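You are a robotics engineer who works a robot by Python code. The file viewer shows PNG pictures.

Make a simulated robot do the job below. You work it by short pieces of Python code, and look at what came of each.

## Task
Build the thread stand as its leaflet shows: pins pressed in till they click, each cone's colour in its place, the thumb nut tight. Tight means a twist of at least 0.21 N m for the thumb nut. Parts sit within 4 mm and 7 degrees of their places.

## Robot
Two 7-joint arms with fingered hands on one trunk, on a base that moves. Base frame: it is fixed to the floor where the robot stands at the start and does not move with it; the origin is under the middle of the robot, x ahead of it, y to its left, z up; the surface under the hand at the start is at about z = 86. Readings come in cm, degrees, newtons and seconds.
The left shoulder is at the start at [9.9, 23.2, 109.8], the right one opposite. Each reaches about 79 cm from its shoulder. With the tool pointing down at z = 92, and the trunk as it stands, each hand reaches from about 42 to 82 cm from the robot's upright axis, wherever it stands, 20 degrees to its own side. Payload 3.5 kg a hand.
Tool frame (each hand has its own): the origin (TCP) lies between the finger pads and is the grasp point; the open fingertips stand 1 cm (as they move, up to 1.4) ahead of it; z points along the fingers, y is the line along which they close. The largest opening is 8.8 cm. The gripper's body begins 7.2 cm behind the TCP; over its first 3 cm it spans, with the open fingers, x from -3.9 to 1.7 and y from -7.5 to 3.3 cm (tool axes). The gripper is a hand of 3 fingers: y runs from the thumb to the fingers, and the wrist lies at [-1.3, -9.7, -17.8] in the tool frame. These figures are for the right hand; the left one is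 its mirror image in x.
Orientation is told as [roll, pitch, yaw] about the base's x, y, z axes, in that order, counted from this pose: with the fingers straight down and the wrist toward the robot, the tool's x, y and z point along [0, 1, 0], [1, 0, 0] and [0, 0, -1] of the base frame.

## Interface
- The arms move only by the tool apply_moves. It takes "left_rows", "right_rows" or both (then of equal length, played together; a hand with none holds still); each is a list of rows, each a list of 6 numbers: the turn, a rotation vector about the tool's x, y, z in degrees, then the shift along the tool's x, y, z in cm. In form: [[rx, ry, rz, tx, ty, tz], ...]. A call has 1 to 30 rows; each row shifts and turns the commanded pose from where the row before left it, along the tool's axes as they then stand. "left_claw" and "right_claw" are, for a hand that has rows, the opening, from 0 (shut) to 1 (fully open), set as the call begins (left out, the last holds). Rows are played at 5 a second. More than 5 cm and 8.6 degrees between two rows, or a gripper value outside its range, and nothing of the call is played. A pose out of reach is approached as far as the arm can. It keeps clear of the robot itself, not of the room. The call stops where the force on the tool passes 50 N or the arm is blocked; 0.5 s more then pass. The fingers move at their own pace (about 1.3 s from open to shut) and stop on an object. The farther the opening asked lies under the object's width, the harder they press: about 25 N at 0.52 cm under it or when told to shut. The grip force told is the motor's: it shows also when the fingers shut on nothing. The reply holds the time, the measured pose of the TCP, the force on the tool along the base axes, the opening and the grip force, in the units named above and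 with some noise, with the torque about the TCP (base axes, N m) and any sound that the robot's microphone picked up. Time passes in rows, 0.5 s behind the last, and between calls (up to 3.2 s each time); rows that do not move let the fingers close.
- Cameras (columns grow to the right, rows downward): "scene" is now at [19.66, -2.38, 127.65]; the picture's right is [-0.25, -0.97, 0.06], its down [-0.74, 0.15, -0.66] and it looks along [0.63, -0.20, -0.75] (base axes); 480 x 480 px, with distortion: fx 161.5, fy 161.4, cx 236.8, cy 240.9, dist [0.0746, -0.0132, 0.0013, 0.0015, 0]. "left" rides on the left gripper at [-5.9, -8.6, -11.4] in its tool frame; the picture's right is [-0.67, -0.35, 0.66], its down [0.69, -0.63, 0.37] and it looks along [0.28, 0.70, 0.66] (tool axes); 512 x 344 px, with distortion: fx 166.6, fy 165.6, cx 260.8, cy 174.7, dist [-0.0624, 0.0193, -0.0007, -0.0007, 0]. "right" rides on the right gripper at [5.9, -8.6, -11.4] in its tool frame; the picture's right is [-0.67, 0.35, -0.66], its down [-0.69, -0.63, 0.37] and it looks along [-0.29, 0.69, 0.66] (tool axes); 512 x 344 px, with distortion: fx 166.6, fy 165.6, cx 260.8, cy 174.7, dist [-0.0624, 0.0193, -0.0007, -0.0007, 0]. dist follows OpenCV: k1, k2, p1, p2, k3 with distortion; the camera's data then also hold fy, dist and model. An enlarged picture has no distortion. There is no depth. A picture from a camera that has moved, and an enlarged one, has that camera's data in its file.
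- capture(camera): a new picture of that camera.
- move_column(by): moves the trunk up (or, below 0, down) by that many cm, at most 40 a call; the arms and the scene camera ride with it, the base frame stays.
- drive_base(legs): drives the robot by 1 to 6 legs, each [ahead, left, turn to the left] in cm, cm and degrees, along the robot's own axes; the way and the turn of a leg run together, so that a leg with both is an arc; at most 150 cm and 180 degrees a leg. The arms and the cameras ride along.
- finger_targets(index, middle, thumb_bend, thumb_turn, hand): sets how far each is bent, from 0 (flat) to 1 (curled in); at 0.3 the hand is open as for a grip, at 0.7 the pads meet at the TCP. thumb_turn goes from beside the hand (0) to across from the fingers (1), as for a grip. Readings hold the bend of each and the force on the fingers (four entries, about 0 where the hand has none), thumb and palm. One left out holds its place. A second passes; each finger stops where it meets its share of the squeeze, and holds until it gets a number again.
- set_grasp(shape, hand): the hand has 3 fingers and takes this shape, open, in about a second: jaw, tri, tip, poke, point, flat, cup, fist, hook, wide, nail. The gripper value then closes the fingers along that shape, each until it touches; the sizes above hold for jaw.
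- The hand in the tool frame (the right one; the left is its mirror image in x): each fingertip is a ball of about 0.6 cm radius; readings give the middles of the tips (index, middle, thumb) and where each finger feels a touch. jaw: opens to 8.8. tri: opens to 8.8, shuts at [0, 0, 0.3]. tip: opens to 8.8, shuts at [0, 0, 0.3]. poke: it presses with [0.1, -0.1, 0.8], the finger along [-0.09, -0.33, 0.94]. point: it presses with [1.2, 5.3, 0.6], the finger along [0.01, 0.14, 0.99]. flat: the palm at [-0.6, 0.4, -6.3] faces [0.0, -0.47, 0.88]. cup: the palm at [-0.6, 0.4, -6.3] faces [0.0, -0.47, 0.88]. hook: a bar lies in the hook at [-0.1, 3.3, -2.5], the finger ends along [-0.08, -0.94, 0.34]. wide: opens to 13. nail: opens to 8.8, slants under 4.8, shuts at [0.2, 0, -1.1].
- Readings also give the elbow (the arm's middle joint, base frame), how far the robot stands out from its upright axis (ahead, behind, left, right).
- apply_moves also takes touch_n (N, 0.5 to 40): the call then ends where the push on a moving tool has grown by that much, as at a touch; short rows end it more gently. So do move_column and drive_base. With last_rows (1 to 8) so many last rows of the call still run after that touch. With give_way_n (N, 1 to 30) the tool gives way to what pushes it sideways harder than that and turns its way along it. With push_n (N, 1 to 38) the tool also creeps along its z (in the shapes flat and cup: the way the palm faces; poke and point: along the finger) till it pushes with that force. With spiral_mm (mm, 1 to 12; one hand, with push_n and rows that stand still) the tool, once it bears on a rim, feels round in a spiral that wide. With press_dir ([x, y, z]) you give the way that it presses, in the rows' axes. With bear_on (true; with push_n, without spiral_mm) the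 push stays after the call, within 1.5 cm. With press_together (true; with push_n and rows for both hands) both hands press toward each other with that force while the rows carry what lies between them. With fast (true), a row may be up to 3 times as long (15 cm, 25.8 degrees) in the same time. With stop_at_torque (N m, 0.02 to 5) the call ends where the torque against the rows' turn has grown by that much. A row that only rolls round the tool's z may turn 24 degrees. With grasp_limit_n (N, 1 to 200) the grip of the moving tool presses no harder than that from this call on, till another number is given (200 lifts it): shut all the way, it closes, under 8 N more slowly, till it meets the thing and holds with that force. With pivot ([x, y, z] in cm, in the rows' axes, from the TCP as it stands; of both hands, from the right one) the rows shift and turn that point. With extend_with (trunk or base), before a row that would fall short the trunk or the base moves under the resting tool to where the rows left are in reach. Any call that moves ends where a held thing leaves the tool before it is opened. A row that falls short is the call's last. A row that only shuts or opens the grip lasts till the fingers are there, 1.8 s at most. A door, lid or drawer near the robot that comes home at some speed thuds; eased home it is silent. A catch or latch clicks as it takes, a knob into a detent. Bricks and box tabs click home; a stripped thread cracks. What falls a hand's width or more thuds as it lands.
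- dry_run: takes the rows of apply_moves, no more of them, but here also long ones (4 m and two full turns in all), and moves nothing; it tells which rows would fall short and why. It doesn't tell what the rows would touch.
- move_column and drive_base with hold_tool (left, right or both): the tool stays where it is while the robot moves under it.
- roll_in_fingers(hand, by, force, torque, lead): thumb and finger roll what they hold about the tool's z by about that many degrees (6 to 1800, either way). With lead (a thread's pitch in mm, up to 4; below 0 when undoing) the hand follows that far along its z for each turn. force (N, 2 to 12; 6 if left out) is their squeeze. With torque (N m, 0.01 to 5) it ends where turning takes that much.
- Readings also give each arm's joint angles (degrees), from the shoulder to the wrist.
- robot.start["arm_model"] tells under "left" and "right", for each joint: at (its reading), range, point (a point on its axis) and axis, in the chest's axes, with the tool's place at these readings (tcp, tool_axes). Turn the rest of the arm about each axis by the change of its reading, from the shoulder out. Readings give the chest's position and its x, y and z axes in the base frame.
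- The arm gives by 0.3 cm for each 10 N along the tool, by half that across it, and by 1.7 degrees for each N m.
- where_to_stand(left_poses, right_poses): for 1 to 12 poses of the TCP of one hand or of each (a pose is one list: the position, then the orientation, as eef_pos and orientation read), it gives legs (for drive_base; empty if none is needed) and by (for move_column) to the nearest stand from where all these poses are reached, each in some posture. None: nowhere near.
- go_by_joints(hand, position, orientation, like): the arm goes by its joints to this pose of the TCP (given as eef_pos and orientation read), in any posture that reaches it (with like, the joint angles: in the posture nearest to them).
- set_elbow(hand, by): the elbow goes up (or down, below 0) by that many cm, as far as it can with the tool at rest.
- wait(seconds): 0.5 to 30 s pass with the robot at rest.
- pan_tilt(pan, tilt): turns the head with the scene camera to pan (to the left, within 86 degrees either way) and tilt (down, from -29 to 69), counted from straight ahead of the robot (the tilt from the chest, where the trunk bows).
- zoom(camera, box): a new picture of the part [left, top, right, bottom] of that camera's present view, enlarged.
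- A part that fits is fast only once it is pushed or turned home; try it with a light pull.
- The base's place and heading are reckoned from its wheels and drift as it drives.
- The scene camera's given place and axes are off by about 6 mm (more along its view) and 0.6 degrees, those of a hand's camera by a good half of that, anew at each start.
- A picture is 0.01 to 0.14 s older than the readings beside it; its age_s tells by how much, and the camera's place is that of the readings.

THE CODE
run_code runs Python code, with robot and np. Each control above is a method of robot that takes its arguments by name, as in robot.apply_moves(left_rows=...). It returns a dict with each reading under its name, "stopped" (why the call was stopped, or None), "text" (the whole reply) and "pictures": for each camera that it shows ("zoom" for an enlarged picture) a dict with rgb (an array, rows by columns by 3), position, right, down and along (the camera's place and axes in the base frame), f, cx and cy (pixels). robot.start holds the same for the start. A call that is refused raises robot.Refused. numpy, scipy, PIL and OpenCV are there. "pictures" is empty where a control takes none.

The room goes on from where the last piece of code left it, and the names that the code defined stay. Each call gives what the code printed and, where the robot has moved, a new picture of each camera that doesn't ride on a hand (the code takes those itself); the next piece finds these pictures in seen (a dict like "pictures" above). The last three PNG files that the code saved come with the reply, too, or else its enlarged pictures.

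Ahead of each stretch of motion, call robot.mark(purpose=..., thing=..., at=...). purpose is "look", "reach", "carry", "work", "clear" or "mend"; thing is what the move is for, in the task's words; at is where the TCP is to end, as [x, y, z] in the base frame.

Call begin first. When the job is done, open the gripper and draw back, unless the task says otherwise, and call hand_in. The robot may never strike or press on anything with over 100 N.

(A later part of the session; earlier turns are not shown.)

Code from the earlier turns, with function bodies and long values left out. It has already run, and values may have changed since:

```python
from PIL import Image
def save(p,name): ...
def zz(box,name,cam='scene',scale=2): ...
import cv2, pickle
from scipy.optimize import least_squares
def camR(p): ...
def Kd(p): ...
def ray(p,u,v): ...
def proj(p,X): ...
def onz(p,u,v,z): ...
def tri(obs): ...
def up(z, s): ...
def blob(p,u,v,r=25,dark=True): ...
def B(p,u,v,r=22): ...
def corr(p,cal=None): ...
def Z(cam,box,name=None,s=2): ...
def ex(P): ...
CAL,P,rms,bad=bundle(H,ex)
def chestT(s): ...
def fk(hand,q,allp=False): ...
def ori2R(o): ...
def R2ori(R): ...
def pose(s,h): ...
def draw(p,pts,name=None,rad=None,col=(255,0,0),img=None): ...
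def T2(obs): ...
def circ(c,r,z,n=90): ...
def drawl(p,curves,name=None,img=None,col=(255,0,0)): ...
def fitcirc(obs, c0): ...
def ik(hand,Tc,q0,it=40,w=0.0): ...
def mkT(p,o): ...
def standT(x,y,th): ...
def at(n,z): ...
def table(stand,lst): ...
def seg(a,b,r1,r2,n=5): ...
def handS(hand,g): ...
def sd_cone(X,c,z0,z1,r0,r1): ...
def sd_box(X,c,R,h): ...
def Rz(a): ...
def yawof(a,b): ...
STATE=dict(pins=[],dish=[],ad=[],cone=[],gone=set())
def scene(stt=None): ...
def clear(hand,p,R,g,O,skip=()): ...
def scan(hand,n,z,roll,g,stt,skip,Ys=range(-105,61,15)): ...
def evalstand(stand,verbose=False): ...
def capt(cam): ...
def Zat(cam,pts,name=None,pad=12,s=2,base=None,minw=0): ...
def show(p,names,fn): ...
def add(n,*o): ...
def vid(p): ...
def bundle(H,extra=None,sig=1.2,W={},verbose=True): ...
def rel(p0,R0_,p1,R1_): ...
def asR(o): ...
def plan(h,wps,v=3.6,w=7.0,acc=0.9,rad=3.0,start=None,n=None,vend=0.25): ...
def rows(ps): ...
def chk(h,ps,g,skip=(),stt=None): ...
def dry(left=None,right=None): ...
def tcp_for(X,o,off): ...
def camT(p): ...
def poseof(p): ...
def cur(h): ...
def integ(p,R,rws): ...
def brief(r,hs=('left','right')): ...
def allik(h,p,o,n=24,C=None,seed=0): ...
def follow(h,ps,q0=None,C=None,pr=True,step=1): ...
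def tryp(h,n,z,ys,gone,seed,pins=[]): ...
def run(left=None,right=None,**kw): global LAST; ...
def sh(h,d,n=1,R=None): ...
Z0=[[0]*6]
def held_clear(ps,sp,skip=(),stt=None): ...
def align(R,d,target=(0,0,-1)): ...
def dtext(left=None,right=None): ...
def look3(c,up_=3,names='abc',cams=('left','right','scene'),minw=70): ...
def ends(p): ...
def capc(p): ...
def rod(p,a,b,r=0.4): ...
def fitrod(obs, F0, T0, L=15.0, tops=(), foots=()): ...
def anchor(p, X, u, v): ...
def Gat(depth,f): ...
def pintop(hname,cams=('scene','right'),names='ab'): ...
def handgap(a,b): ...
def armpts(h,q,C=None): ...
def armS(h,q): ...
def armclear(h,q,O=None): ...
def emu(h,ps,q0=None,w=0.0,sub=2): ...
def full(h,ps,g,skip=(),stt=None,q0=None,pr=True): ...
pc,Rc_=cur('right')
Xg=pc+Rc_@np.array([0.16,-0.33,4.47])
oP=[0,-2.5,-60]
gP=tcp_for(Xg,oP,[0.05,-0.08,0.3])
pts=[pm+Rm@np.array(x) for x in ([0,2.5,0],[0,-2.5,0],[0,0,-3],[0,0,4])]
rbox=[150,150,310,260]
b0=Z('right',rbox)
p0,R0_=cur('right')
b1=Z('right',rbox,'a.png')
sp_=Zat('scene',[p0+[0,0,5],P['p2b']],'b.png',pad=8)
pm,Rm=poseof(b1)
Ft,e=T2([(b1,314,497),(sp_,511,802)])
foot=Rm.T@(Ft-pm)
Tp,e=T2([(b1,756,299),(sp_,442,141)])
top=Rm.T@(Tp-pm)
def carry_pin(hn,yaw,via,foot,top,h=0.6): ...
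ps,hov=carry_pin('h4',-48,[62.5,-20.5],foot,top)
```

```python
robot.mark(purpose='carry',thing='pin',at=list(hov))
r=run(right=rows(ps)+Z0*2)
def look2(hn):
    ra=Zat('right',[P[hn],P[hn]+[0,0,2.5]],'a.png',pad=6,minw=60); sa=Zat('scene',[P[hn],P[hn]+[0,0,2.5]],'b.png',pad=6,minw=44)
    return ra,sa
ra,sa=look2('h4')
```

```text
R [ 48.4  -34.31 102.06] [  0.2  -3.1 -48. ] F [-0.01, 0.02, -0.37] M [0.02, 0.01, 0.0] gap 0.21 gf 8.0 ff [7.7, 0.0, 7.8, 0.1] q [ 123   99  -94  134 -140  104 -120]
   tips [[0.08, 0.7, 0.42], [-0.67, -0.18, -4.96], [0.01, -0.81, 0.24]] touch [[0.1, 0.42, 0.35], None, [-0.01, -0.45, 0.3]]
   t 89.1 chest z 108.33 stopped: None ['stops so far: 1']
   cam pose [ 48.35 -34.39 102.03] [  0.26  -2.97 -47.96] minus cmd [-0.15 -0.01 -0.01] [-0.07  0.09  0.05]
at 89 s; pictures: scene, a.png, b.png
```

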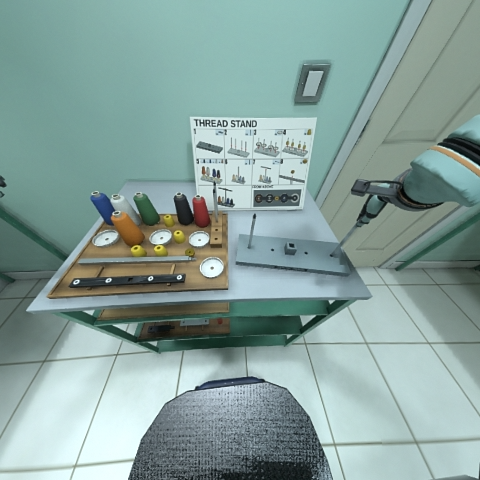

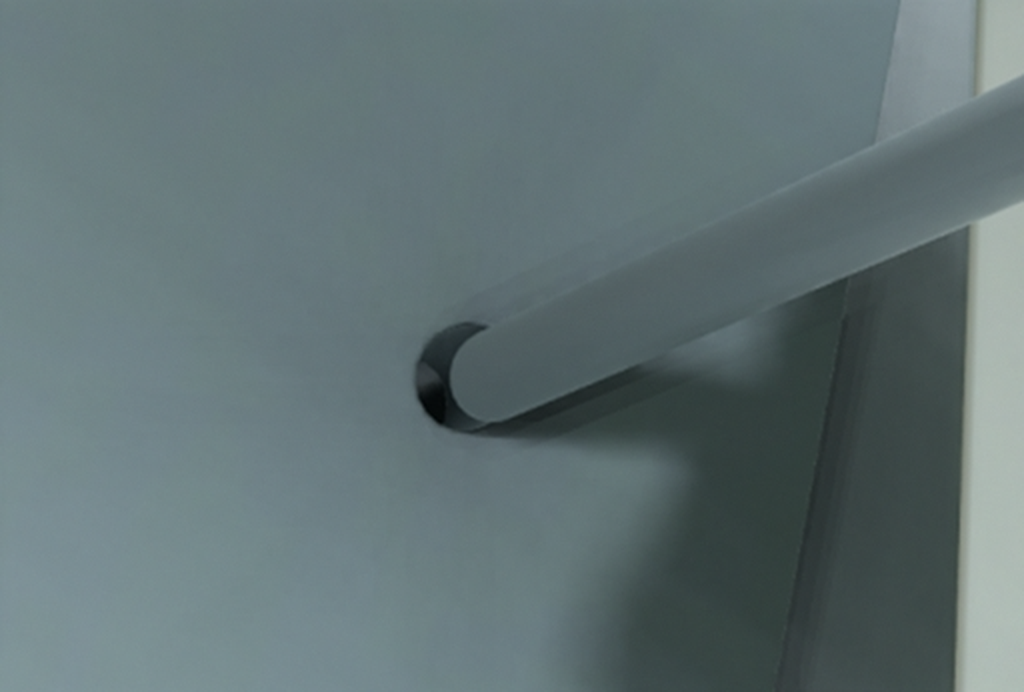

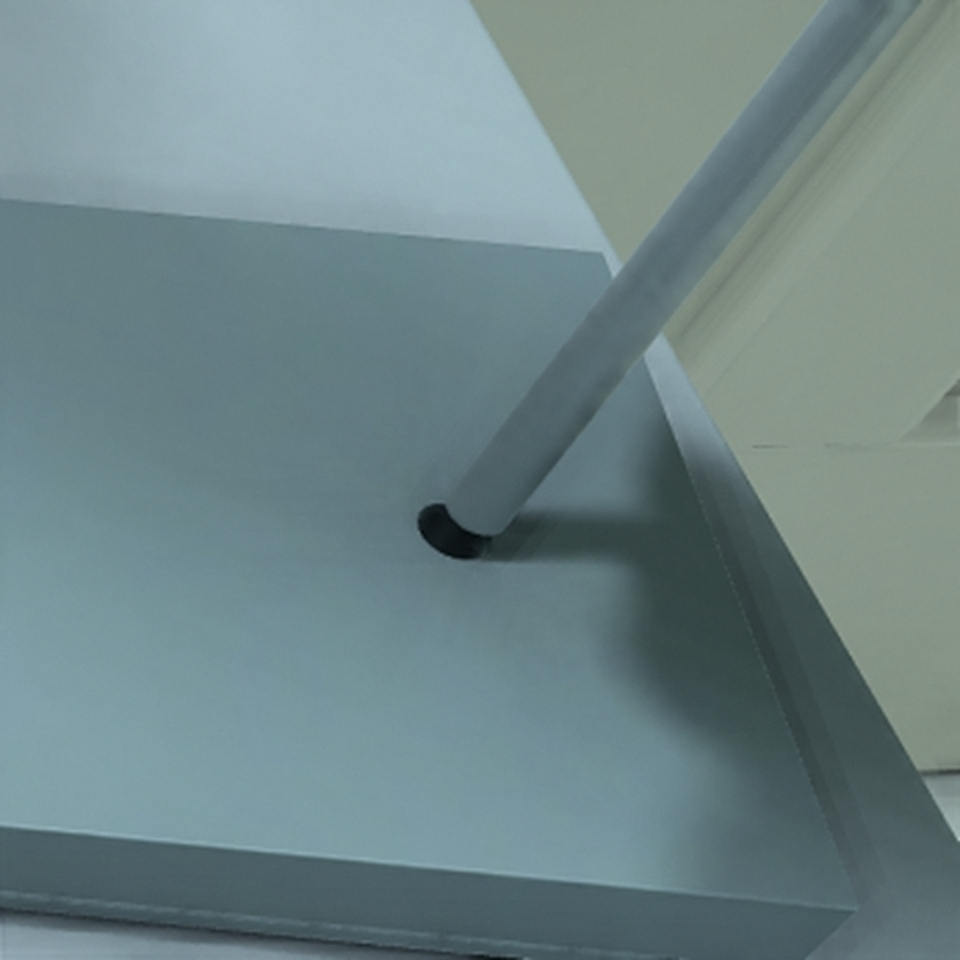

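```python
from scipy.ndimage import map_coordinates, gaussian_filter
def snap(p,uv,nrm,rng):
    if 'g' not in p: p['g']=gaussian_filter(p['rgb'].astype(float),(1.5,1.5,0))
    t=np.arange(-rng,rng+.01,0.5); X=uv[:,None,:]+t[None,:,None]*nrm[:,None,:]
    V=np.stack([map_coordinates(p['g'][...,c],[X[...,1],X[...,0]],order=1,mode='nearest') for c in range(3)],-1)
    G=np.linalg.norm(np.gradient(V,axis=1),axis=2); k=(G*np.exp(-(t/(rng*1.3))**2)).argmax(1)
    return t[k],G[np.arange(len(k)),k]
def normals(uv):
    tg=np.gradient(uv,axis=0); tg/=np.linalg.norm(tg,axis=1)[:,None]+1e-9; return np.c_[tg[:,1],-tg[:,0]]
def pinsil(q,F,d,L=3.0):
    # outline of the foot end of a pin seen from camera q: the two edges and the end arc
    n=np.cross(d,F-q['position']); n/=np.linalg.norm(n); m=np.cross(d,n); v=(F-q['position']); v/=np.linalg.norm(v)
    t=np.linspace(0,2*np.pi,120)[:,None]; ring=np.cos(t)*n+np.sin(t)*m
    pts=np.r_[F+d*0.08+0.4*ring,F+0.32*ring,F+d*L+0.4*ring]
    u=proj(q,pts); hull=cv2.convexHull(u.astype(np.float32))[:,0].astype(float)
    hull=np.r_[hull,hull[:1]]; s=np.r_[0,np.cumsum(np.linalg.norm(np.diff(hull,axis=0),axis=1))]
    ss=np.linspace(0,s[-1],220); c=np.c_[np.interp(ss,s,hull[:,0]),np.interp(ss,s,hull[:,1])]
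    return c,hull
def fitfoot(pics,hn,holeuv,off0,d=np.array([0,0,1.]),zs=0.15,names='ab'):
    Hc=P[hn]; qs=[corr(p) for p in pics]; sh_=[np.array(h,float)-proj(q,Hc) for q,h in zip(qs,holeuv)]; off=np.array(off0,float)
    for it,rng in enumerate((9,7,5,4,3)):
        A=[];b=[]
        for i,(p,q) in enumerate(zip(pics,qs)):
            c,hull=pinsil(q,Hc+off,d); c=c+sh_[i]; nr=normals(c)
            uF=proj(q,Hc+off)+sh_[i]; uT=proj(q,Hc+off+d*3)+sh_[i]; keep=((c-uF)@(uT-uF))/np.sum((uT-uF)**2)<0.6
            J=np.array([(proj(q,Hc+off+e*.01)-proj(q,Hc+off))/.01 for e in np.eye(3)]).T; sc=np.linalg.norm(J[:,:2])/1.4
            t,g=snap(p,c[keep],nr[keep],rng)
            for n_,t_,g_ in zip(nr[keep],t,g):
                w=min(g_/1.5,1)/sc/0.03; row=np.zeros(3+2*len(pics)); row[:3]=n_@J; row[3+2*i:5+2*i]=n_; A.append(row*w); b.append(t_*w)
            hc=proj(q,circ(Hc,.465,Hc[2],100))+sh_[i]; nh=normals(hc)
            vis=np.array([cv2.pointPolygonTest((hull+sh_[i]).astype(np.float32),tuple(map(float,x)),True)<-(rng+3) for x in hc])
            t,g=snap(p,hc[vis],nh[vis],rng)
            for n_,t_,g_ in zip(nh[vis],t,g):
                w=min(g_/1.5,1)/sc/0.03; row=np.zeros(3+2*len(pics)); row[3+2*i:5+2*i]=n_; A.append(row*w); b.append(t_*w)
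        row=np.zeros(3+2*len(pics)); row[2]=6/zs; A.append(row); b.append((off0[2]-off[2])*6/zs)
        A=np.array(A);b=np.array(b); x=least_squares(lambda x:A@x-b,np.zeros(A.shape[1]),jac=lambda x:A,loss='soft_l1').x
        off+=x[:3]; sh_=[s+x[3+2*i:5+2*i] for i,s in enumerate(sh_)]
    for i,(p,q) in enumerate(zip(pics,qs)):
        im=p['rgb'].copy(); c,_=pinsil(q,Hc+off,d)
        for cc,col in ((c+sh_[i],(255,0,0)),(proj(q,circ(Hc,.465,Hc[2]))+sh_[i],(0,255,0))): cv2.polylines(im,[np.round(cc*16).astype(np.int32)],False,col,1,cv2.LINE_AA,4)
        u=(proj(q,Hc)+sh_[i]).astype(int); x0,y0=max(u[0]-150,0),max(u[1]-150,0); pics[i]['ov']=cv2.resize(im[y0:y0+300,x0:x0+300],(600,600),interpolation=cv2.INTER_CUBIC)
    Image.fromarray(np.hstack([p['ov'] for p in pics])).save('c.png')
    return off
off=fitfoot([ra,sa],'h4',[(467,377),(456,531)],[0.0,-0.08,0.6]); print(off)
```

```text
[-0.1   0.03  0.54]
at 89 s; pictures: c.png
```

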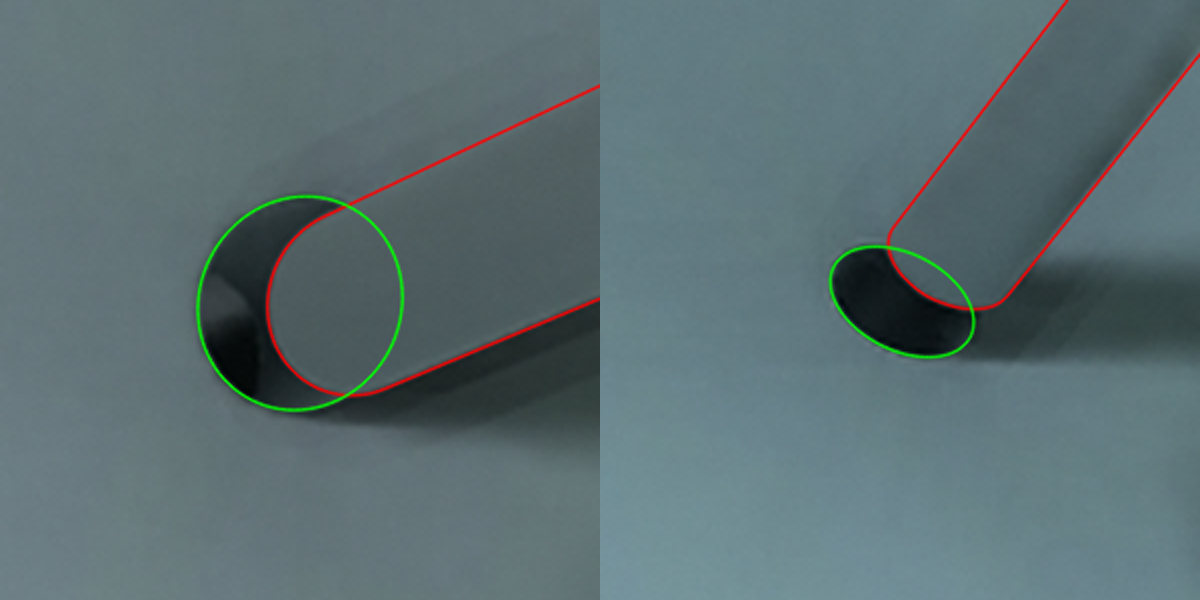

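```python
def insert_pin(off):
    p0,R0_=cur('right'); a=p0+[-off[0],-off[1],-(off[2]-0.25)]; b=a+[0,0,-1.15]
    robot.mark(purpose='work',thing='pin',at=list(b-[0,0,1]))
    rw=rows([(p0,R0_),(a,R0_)])+Z0+sh('right',[0,0,-0.45],3)+sh('right',[0,0,-0.7],3)
    r=run(right=rw,touch_n=3)
    if r['stopped']: return r
    r=run(right=Z0*2+sh('right',[0,0,-1.05],7)+Z0*2,grasp_limit_n=24)
    return r
r=insert_pin(off)
ra,sa=look2('h4')
pm,Rm=cur('right'); c=Zat('scene',[pm+[0,0,3],pm-[0,0,3]],'c.png',pad=8)
```

```text
R [ 48.6  -34.53 100.91] [  0.2  -3.1 -48. ] F [0.6, -1.0, -1.8] M [-0.01, -0.03, 0.01] gap 0.2 gf 8.2 ff [7.9, 0.1, 7.9, 0.0] q [ 121   99  -94  134 -141  103 -118]
   tips [[0.08, 0.7, 0.42], [-0.67, -0.18, -4.96], [0.01, -0.81, 0.24]] touch [[0.07, 0.34, 0.27], None, [0.01, -0.38, 0.35]]
   t 91.4 chest z 108.33 stopped: stopped in row 8 (right hand): the force on the tool changed by as much as was asked; the commanded pose now lies on the row's line, as far along as the tool got ['stops so far: 1', "stopped in row 8 (right hand): the force on the tool changed by as much as was asked; the commanded pose now lies on the row's line, as far along as the tool got"]
   cam pose [ 48.53 -34.41 100.91] [  0.3   -3.03 -48.06] minus cmd [-0.07 -0.    0.31] [-0.08  0.01 -0.05]
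at 91 s; pictures: scene, a.png, b.png, c.png
```

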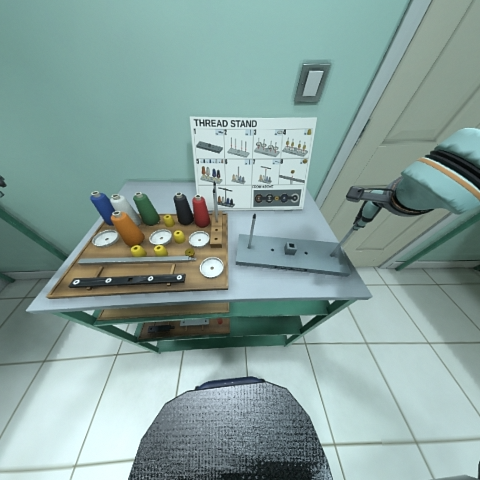

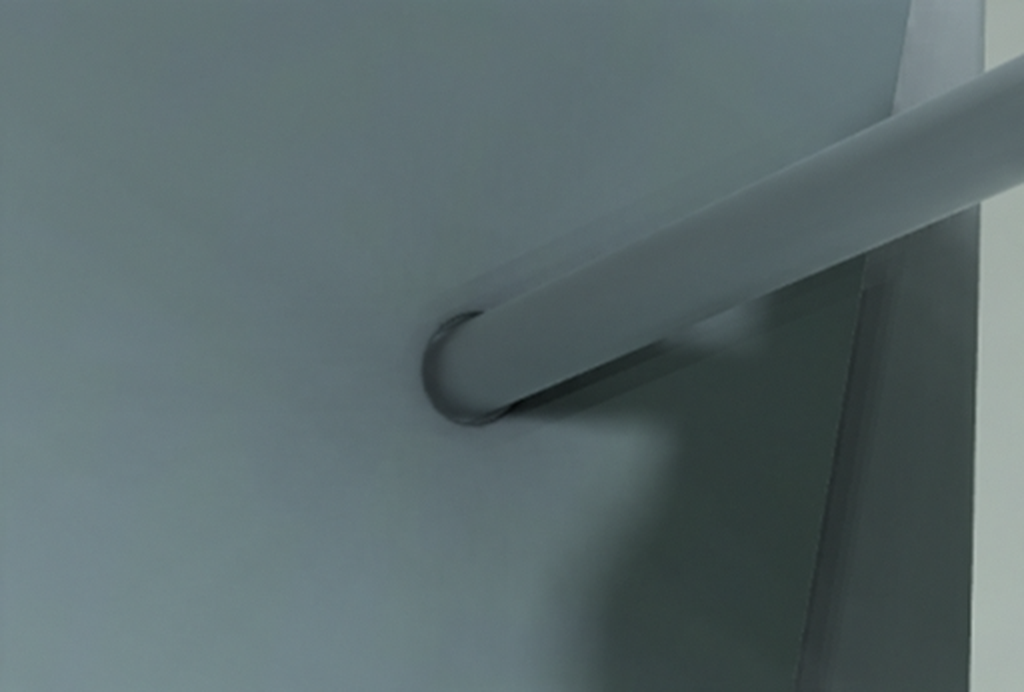

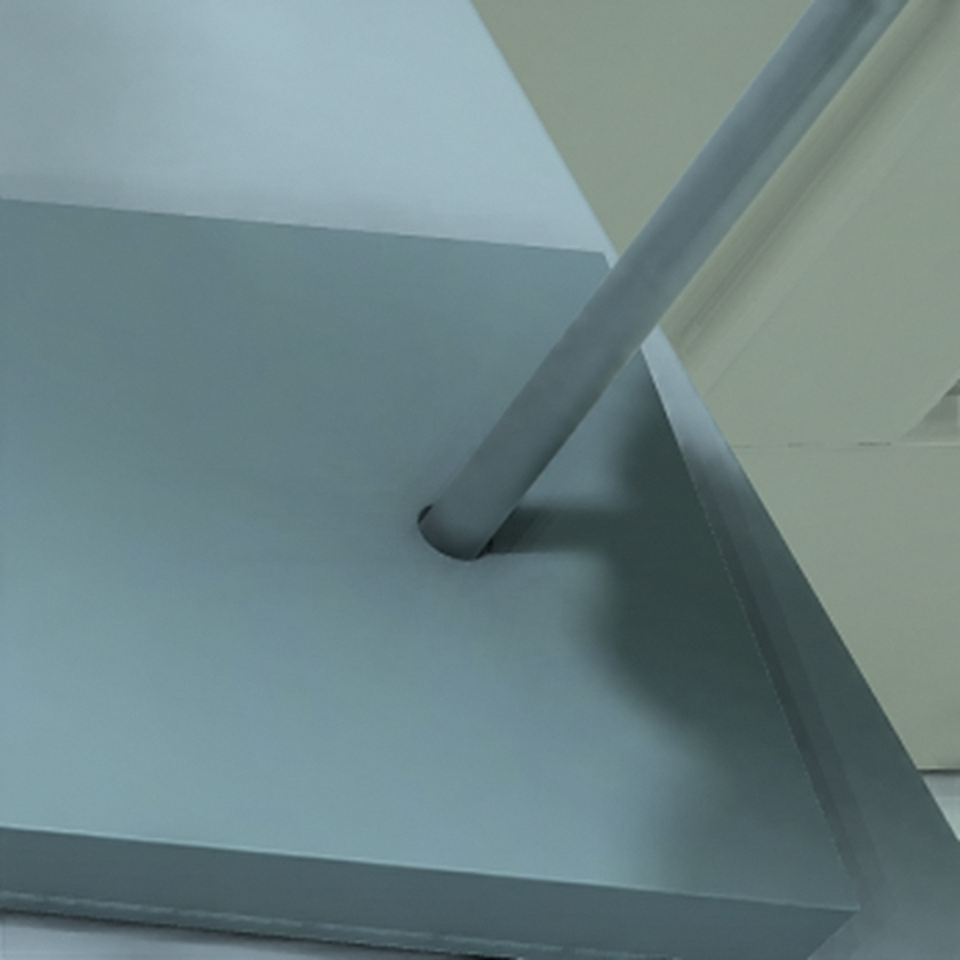

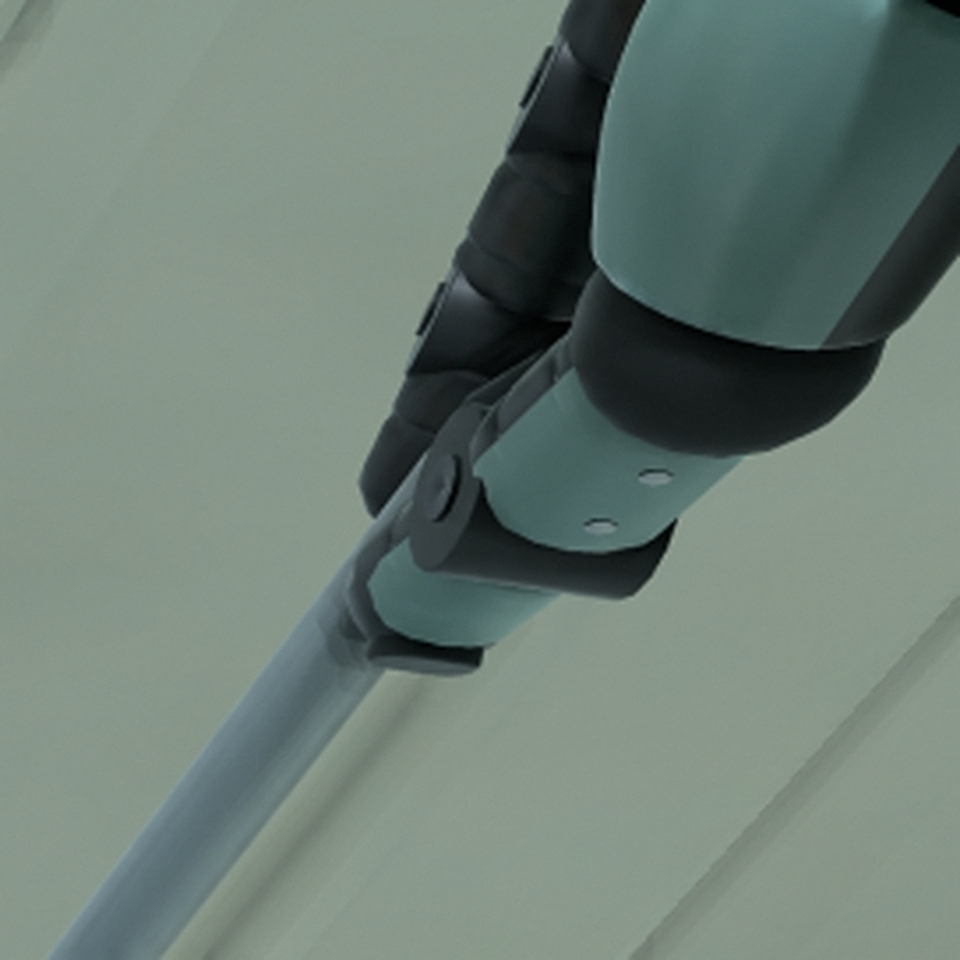

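```python
r=run(right=Z0*2+sh('right',[0,0,-1.32],9)+Z0*2,grasp_limit_n=24)
c=Zat('scene',[P['h4'],P['h1'],P['h4']+[0,0,15],P['h1']+[0,0,15]],'c.png',pad=8)
```

```text
R [ 48.56 -34.47 100.54] [  0.1  -3.1 -48. ] F [0.2, -0.2, -0.1] M [0.03, 0.02, 0.03] gap 0.01 gf 8.8 ff [0.1, 0.1, 0.0, 0.0] q [ 120   99  -94  135 -142  102 -118]
   tips [[0.29, -0.49, -0.01], [-0.65, -0.27, -4.13], [-0.44, 0.48, -0.1]] touch None
   t 93.4 chest z 108.33 stopped: stopped in row 8 (right hand): the held thing left the tool; the commanded pose is now the measured one ['stops so far: 1', 'stopped in row 8 (right hand): the held thing left the tool; the commanded pose is now the measured one']
   cam pose [ 48.56 -34.37 100.37] [  0.3   -3.11 -48.07] minus cmd [0.03 0.04 0.78] [-0.06 -0.05 -0.  ]
at 94 s; pictures: scene, c.png
```

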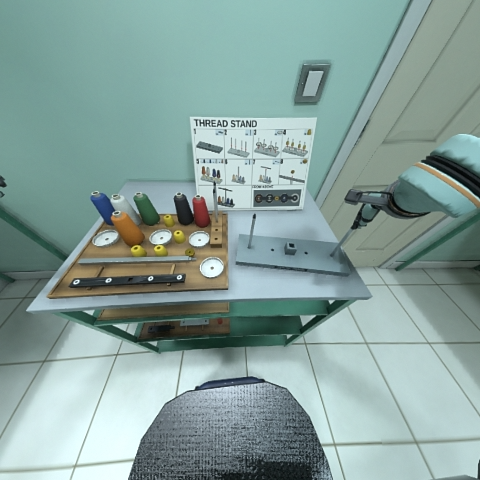

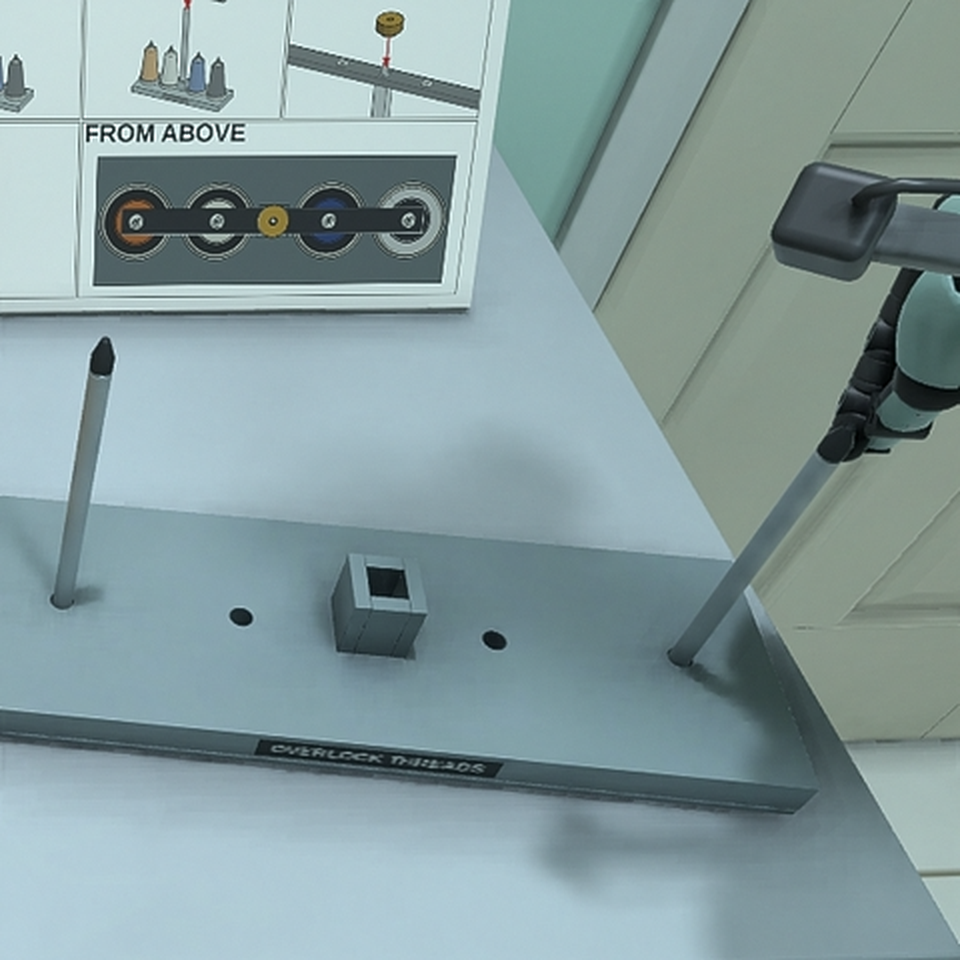

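```python
STATE['pins']=['h1','h4']
p0,R0_=cur('right')
robot.mark(purpose='clear',thing='pin',at=list(p0+[0,0,5]))
r=run(right=Z0*3+rows(plan('right',[(p0+[0,0,4.5],R0_)],v=1.5,vend=.8)),right_claw=0.7,grasp_limit_n=8)
a=Zat('right',[P['h4'],P['h4']+[0,0,15]],'a.png',pad=10); b=Zat('scene',[P['h4'],P['h4']+[0,0,15]],'b.png',pad=8)
oP=[0,-4,-60]; gP=tcp_for(at('p3t',P['p3t'][2]-1.8),oP,[0.05,-0.08,0.3])
ps=plan('right',[(np.r_[(gP[:2]+p0[:2])/2+[1.5,-1],105.5],[0,-4,-54],10),(gP+[0,0,4.2],oP)]); full('right',ps,3); print(dtext(right=ps))
```

```text
R [ 48.49 -34.48 104.89] [  0.2  -3.1 -48. ] F [0.7, -0.3, 0.3] M [0.0, -0.05, -0.02] gap 6.2 gf 0.1 ff [0.0, 0.0, 0.0, 0.0] q [ 125   99  -91  131 -138  108 -126]
   tips [[-0.04, 3.55, 0.24], [-0.69, -0.3, -4.0], [0.01, -3.84, 0.14]] touch None
   t 96.3 chest z 108.33 stopped: None ['stops so far: 1']
   cam pose [ 48.54 -34.38 104.88] [  0.24  -3.12 -48.04] minus cmd [-0.02 -0.01  0.01] [-0.05  0.04  0.03]
right rows 14 hand ((1.9, 'p3', 24), 13) arm ((12.5, 'pin@h1'), 8) joint margin (13, 4, 0) ikerr 0.0 end q [ 128   18  -93   54 -140  121 -119]
every row is in reach
at 96 s; pictures: scene, a.png, b.png
```

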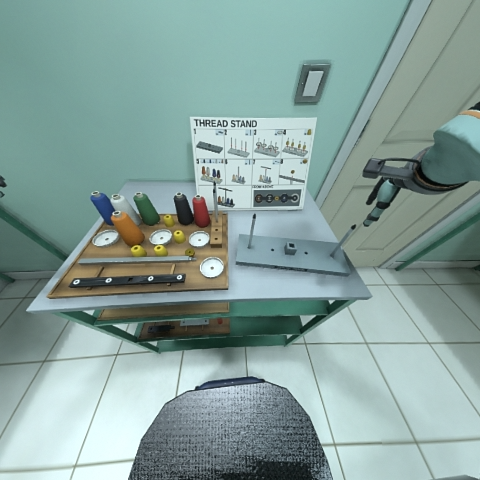

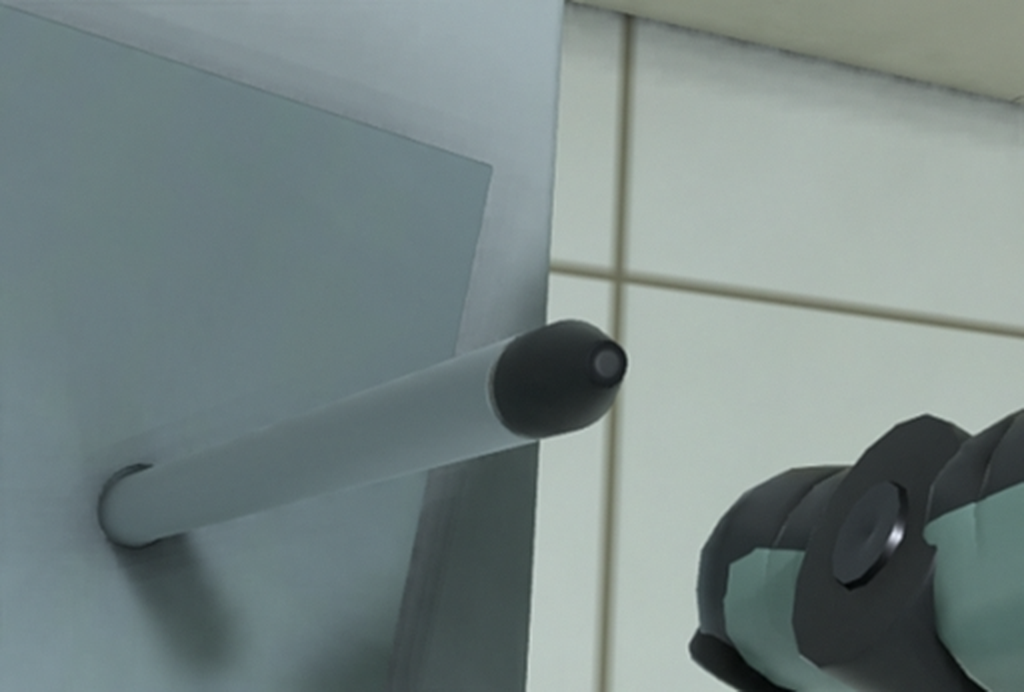

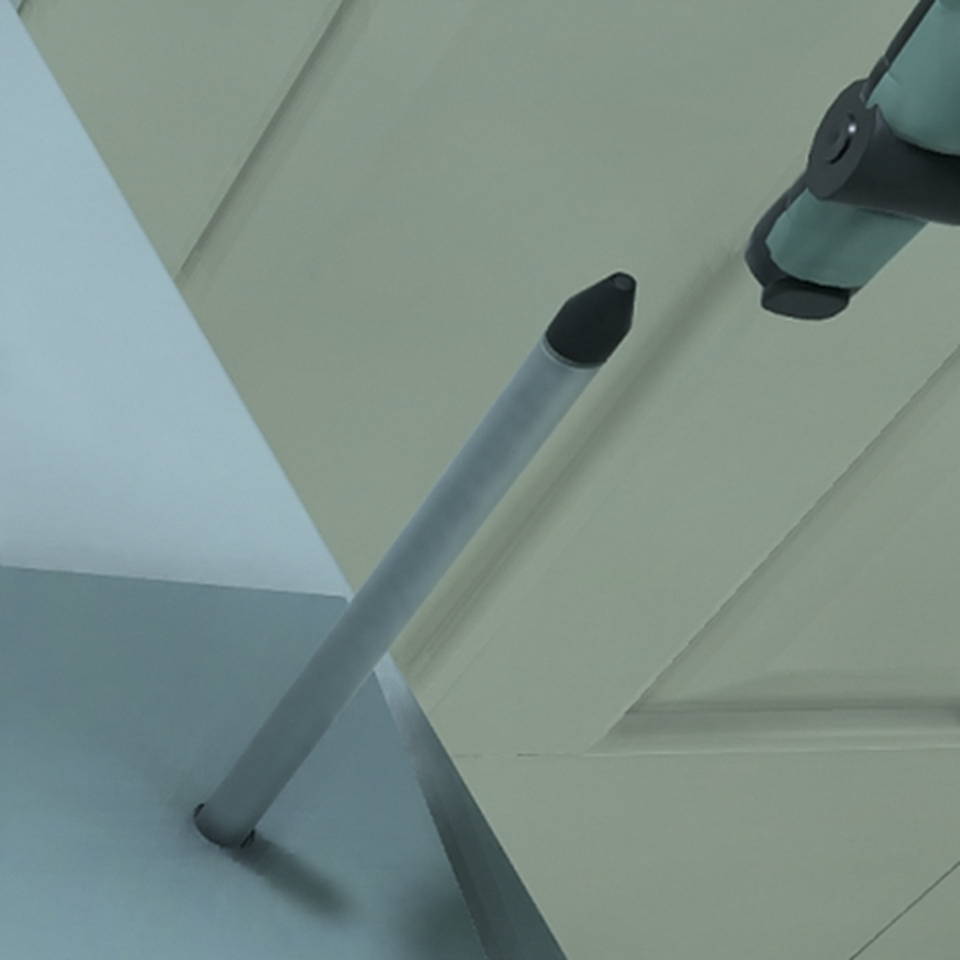

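```python
X4,e=T2([(a,607,363),(b,622,283)]); print('h4 top',X4,e,X4-P['h4'])
robot.mark(purpose='reach',thing='pin',at=list(gP))
r=run(right=rows(ps)+Z0*2,right_claw=0.25)
pm,Rm=cur('right')
pts=[pm+Rm@np.array(x) for x in ([0,2.5,0],[0,-2.5,0],[0,0,-3],[0,0,6])]
rp=Zat('right',pts+[P['p4t'],P['p3b']],'a.png',pad=10); sp_=Zat('scene',pts,'b.png',pad=8)
```

```text
h4 top [ 47.77 -32.12 102.13] [0.0, 0.0] [-0.78  2.15 13.92]
R [ 73.05  -5.87 104.51] [ -0.1  -4.  -59.9] F [0.04, 0.03, -0.36] M [-0.01, -0.02, 0.02] gap 2.31 gf 0.1 ff [0.0, 0.0, 0.0, 0.0] q [ 129   18  -95   55 -137  119 -118]
   tips [[-0.01, 1.69, 0.37], [-0.68, -0.27, -3.84], [0.0, -1.66, 0.22]] touch None
   t 100.1 chest z 108.26 stopped: None ['stops so far: 1']
   cam pose [ 73.1   -5.95 104.46] [  0.12  -3.86 -59.95] minus cmd [ 0.06 -0.02 -0.  ] [ 0.18 -0.04  0.06]
at 100 s; pictures: scene, a.png, b.png
```

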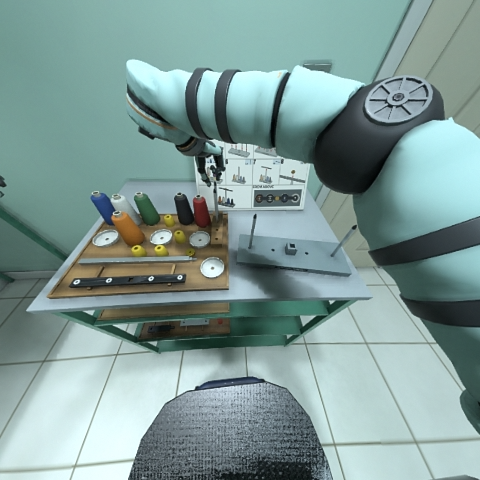

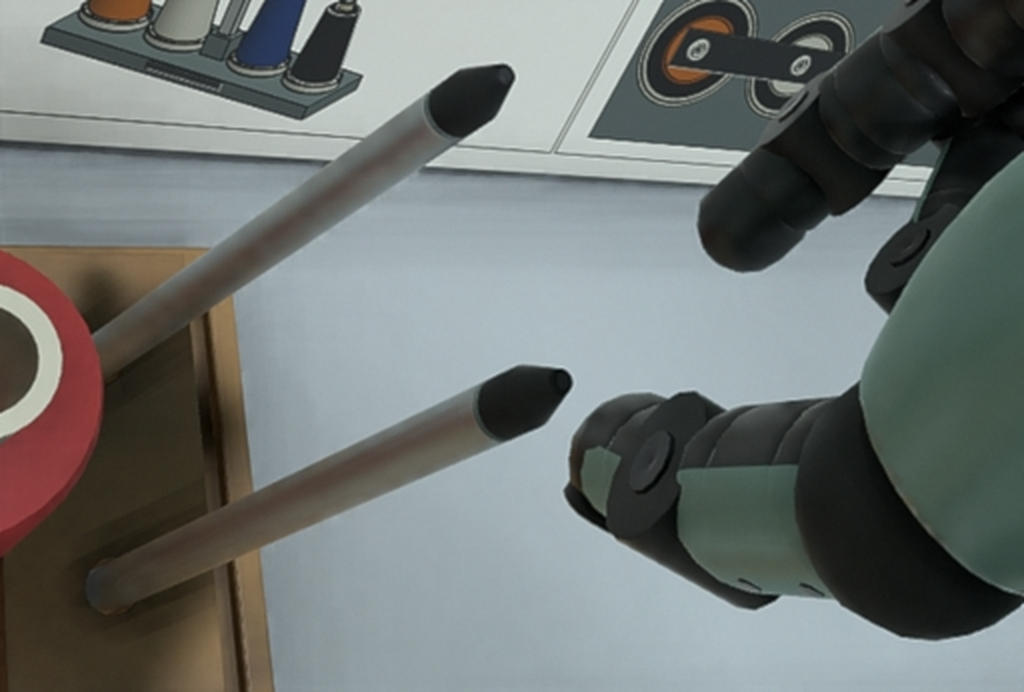

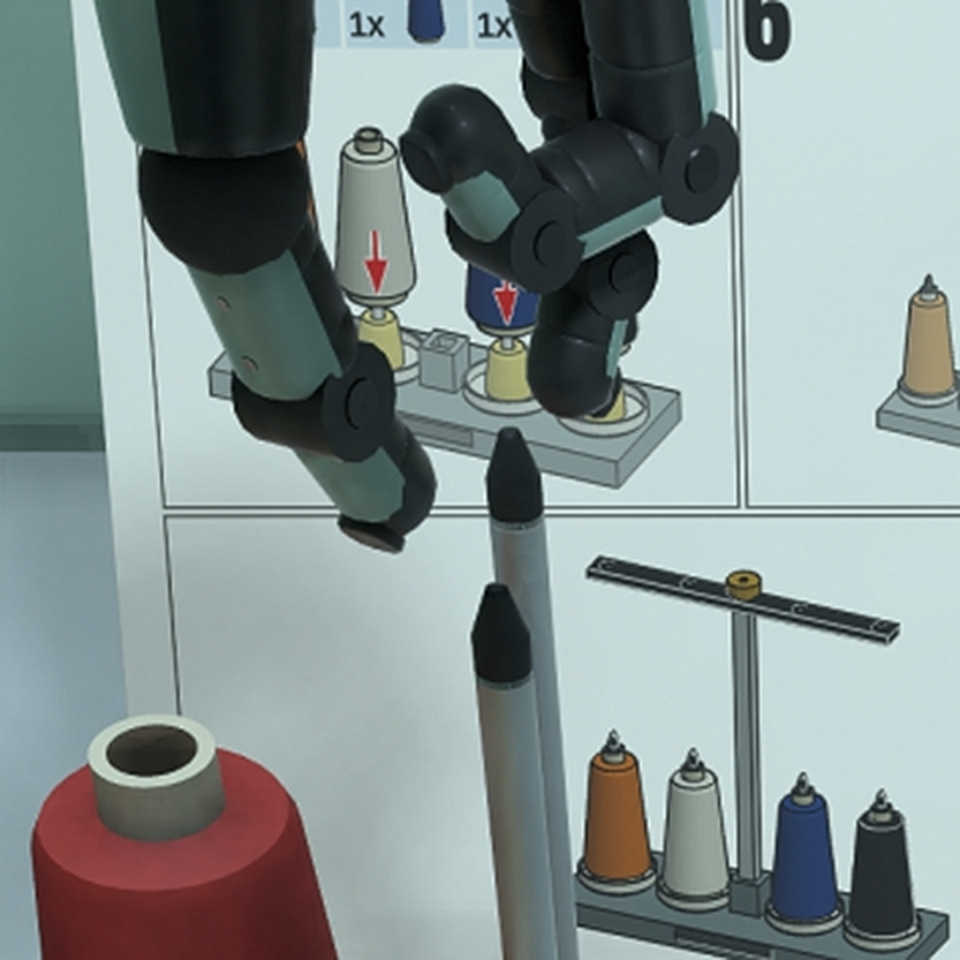

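```python
def pinch_pin(rp,sp_,top_uv,idx_uv,th_uv,yaw):
    pm,Rm=poseof(rp); loc=lambda uv:Rm.T@(T2([(rp,*uv[0]),(sp_,*uv[1])])[0]-pm)
    Tp,It,Th=loc(top_uv),loc(idx_uv),loc(th_uv); print('top',Tp,'index',It,'thumb',Th)
    mid=(It+Th)/2; pc,Rc_=cur('right'); o=[0,-4,yaw]
    Xg=pc+Rc_@Tp+[0,0,-1.8]; g=tcp_for(Xg,o,[mid[0],mid[1],0.3])
    ps=plan('right',[(g+[0,0,2.6],o,.8),(g,o)],v=1.6,acc=.7)
    robot.mark(purpose='reach',thing='pin',at=list(g))
    r=run(right=ps)
    if r['stopped']: return r
    return run(right=Z0,right_claw=0,grasp_limit_n=8)
r=pinch_pin(rp,sp_,[(561,382),(496,589)],[(746,222),(570,372)],[(620,445),(390,488)],-60)
tc=r.get('right_touch')
if tc and tc[0] and tc[2] and abs(tc[0][0]-tc[2][0])<0.25:
    p0,R0_=cur('right'); robot.mark(purpose='carry',thing='pin',at=list(P['h3']+[0,0,14]))
    r=run(right=rows(plan('right',[(p0+[0,0,3.4],R0_)],v=1.2,acc=.5,vend=.4)))
    b1=Z('right',rbox,'a.png'); sp_=Zat('scene',[p0+[0,0,5],P['p3b']],'b.png',pad=8)
```

```text
top [ 0.06 -0.14  2.71] index [0.02 1.6  0.35] thumb [ 0.11 -1.61  0.47]
R [ 73.06  -5.91 100.28] [ -0.1  -4.  -59.9] F [0.4, 0.1, 0.1] M [0.0, -0.01, 0.04] gap 2.31 gf 0.1 ff [0.1, 0.0, 0.0, 0.0] q [ 125   18  -94   59 -141  118 -113]
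   tips [[-0.01, 1.69, 0.37], [-0.68, -0.27, -3.84], [0.0, -1.66, 0.22]] touch None
   t 101.4 chest z 108.08 stopped: None ['stops so far: 1']
   cam pose [ 72.98  -5.91 100.23] [ -0.01  -3.95 -59.91] minus cmd [-0.07  0.06 -0.01] [0.04 0.04 0.09]
R [ 73.05  -5.9  100.24] [ -0.1  -4.  -59.9] F [-0.18, -0.08, 0.0] M [-0.02, 0.0, -0.04] gap 0.5 gf 8.2 ff [6.9, 0.1, 6.6, 0.0] q [ 124   18  -94   59 -141  118 -113]
   tips [[0.29, 0.58, 0.36], [-0.72, -0.28, -4.4], [0.1, -0.89, 0.18]] touch [[0.22, 0.18, 0.32], None, [0.17, -0.47, 0.23]]
   t 103.1 chest z 108.08 stopped: None ['stops so far: 1']
   cam pose [ 72.98  -5.9  100.2 ] [ -0.05  -3.91 -59.91] minus cmd [-0.08  0.06 -0.05] [0.05 0.08 0.09]
R [ 73.01  -6.07 103.6 ] [ -0.1  -4.  -59.9] F [-0.6, 0.2, -1.0] M [0.03, 0.04, -0.01] gap 0.47 gf 3.7 ff [3.7, 0.0, 3.4, 0.0] q [ 128   18  -94   56 -138  120 -117]
   tips [[0.07, 0.62, 0.31], [-0.74, -0.34, -4.68], [0.03, -1.05, 0.18]] touch [[0.19, 0.17, 0.32], None, [0.23, -0.59, 0.21]]
   t 104.3 chest z 108.08 stopped: None ['stops so far: 1']
   cam pose [ 73.18  -6.07 103.53] [  0.06  -3.89 -59.9 ] minus cmd [ 0.13 -0.11 -0.11] [0.13 0.   0.1 ]
at 104 s; pictures: scene, a.png, b.png
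```

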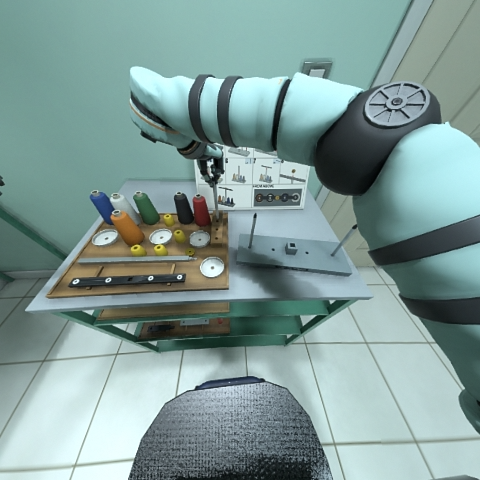

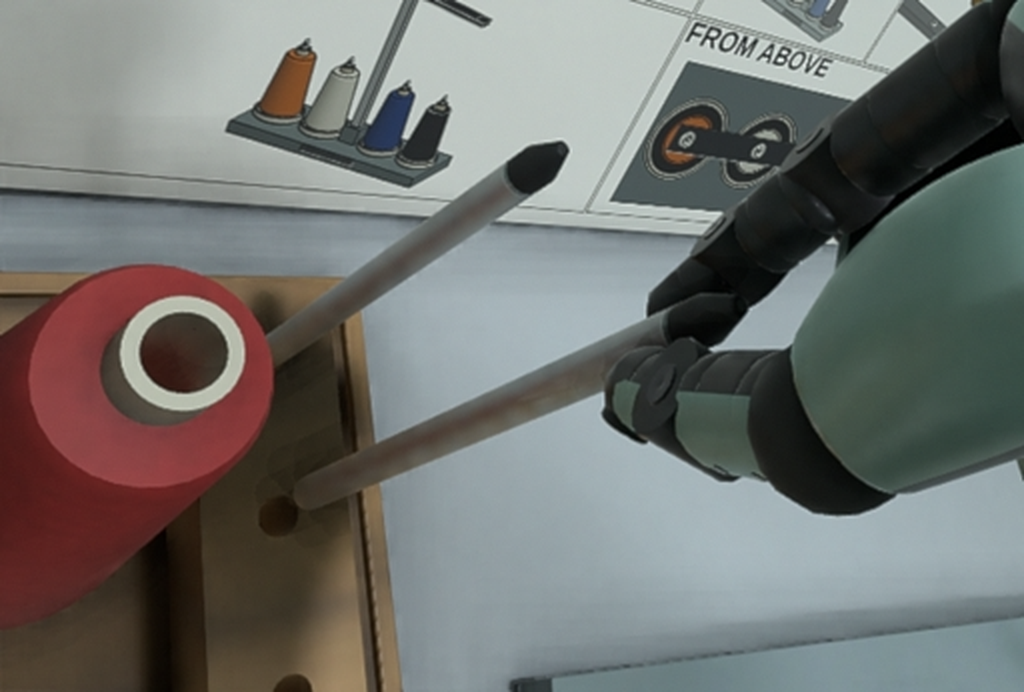

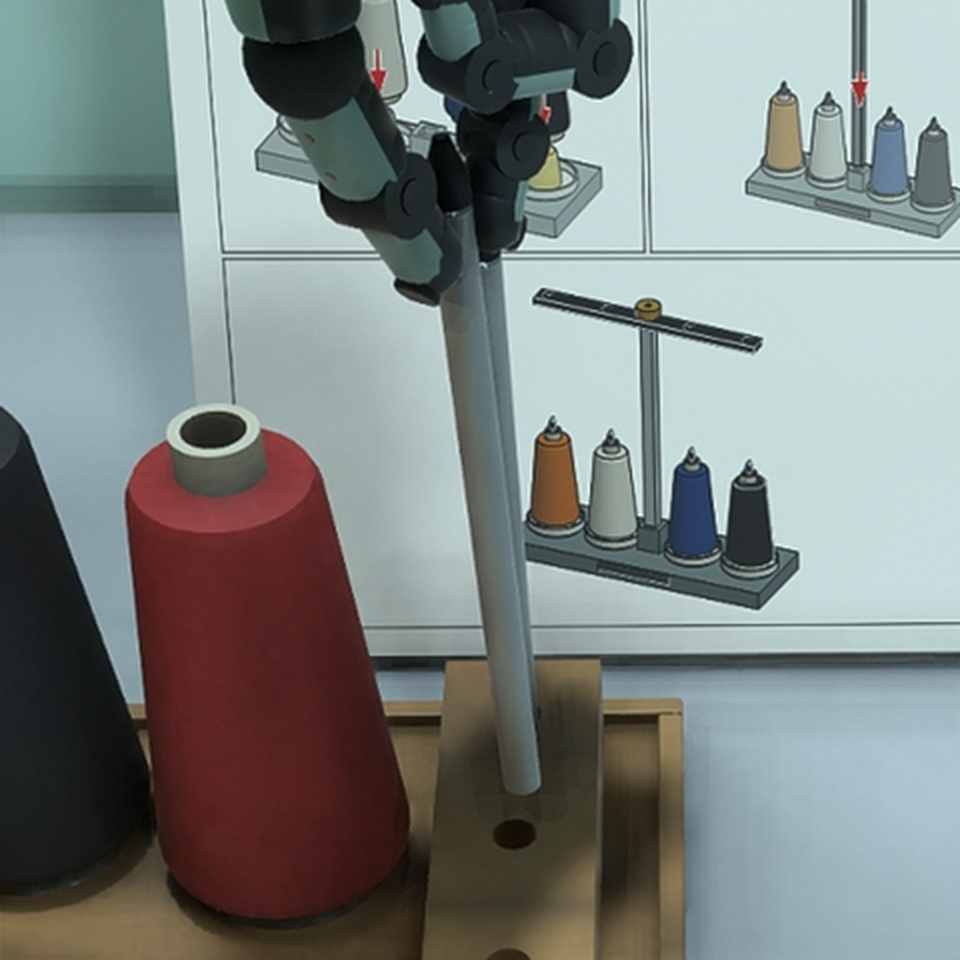

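```python
zb=[235,185,285,220]
c0=Z('right',zb,'a.png')
r=robot.wait(seconds=1.0); LAST=r; brief(r,['right'])
c1=Z('right',zb,'b.png')
g0=c0['rgb'].astype(np.float32).mean(2);g1=c1['rgb'].astype(np.float32).mean(2)
b1=Z('right',rbox,'c.png'); sp_=Zat('scene',[p0+[0,0,5],P['p3b']],pad=8)
```

```text
R [ 73.02  -6.15 103.62] [ -0.1  -4.  -59.9] F [0.35, 0.04, -0.48] M [0.01, 0.0, 0.02] gap 0.47 gf 3.3 ff [3.6, 0.1, 3.5, 0.1] q [ 128   18  -94   56 -138  120 -117]
   tips [[0.07, 0.62, 0.31], [-0.74, -0.34, -4.68], [0.03, -1.05, 0.18]] touch [[0.22, 0.17, 0.32], None, [0.22, -0.61, 0.16]]
   t 105.3 chest z 108.08 stopped: None ['stops so far: 1']
at 105 s; pictures: scene, a.png, b.png, c.png
```

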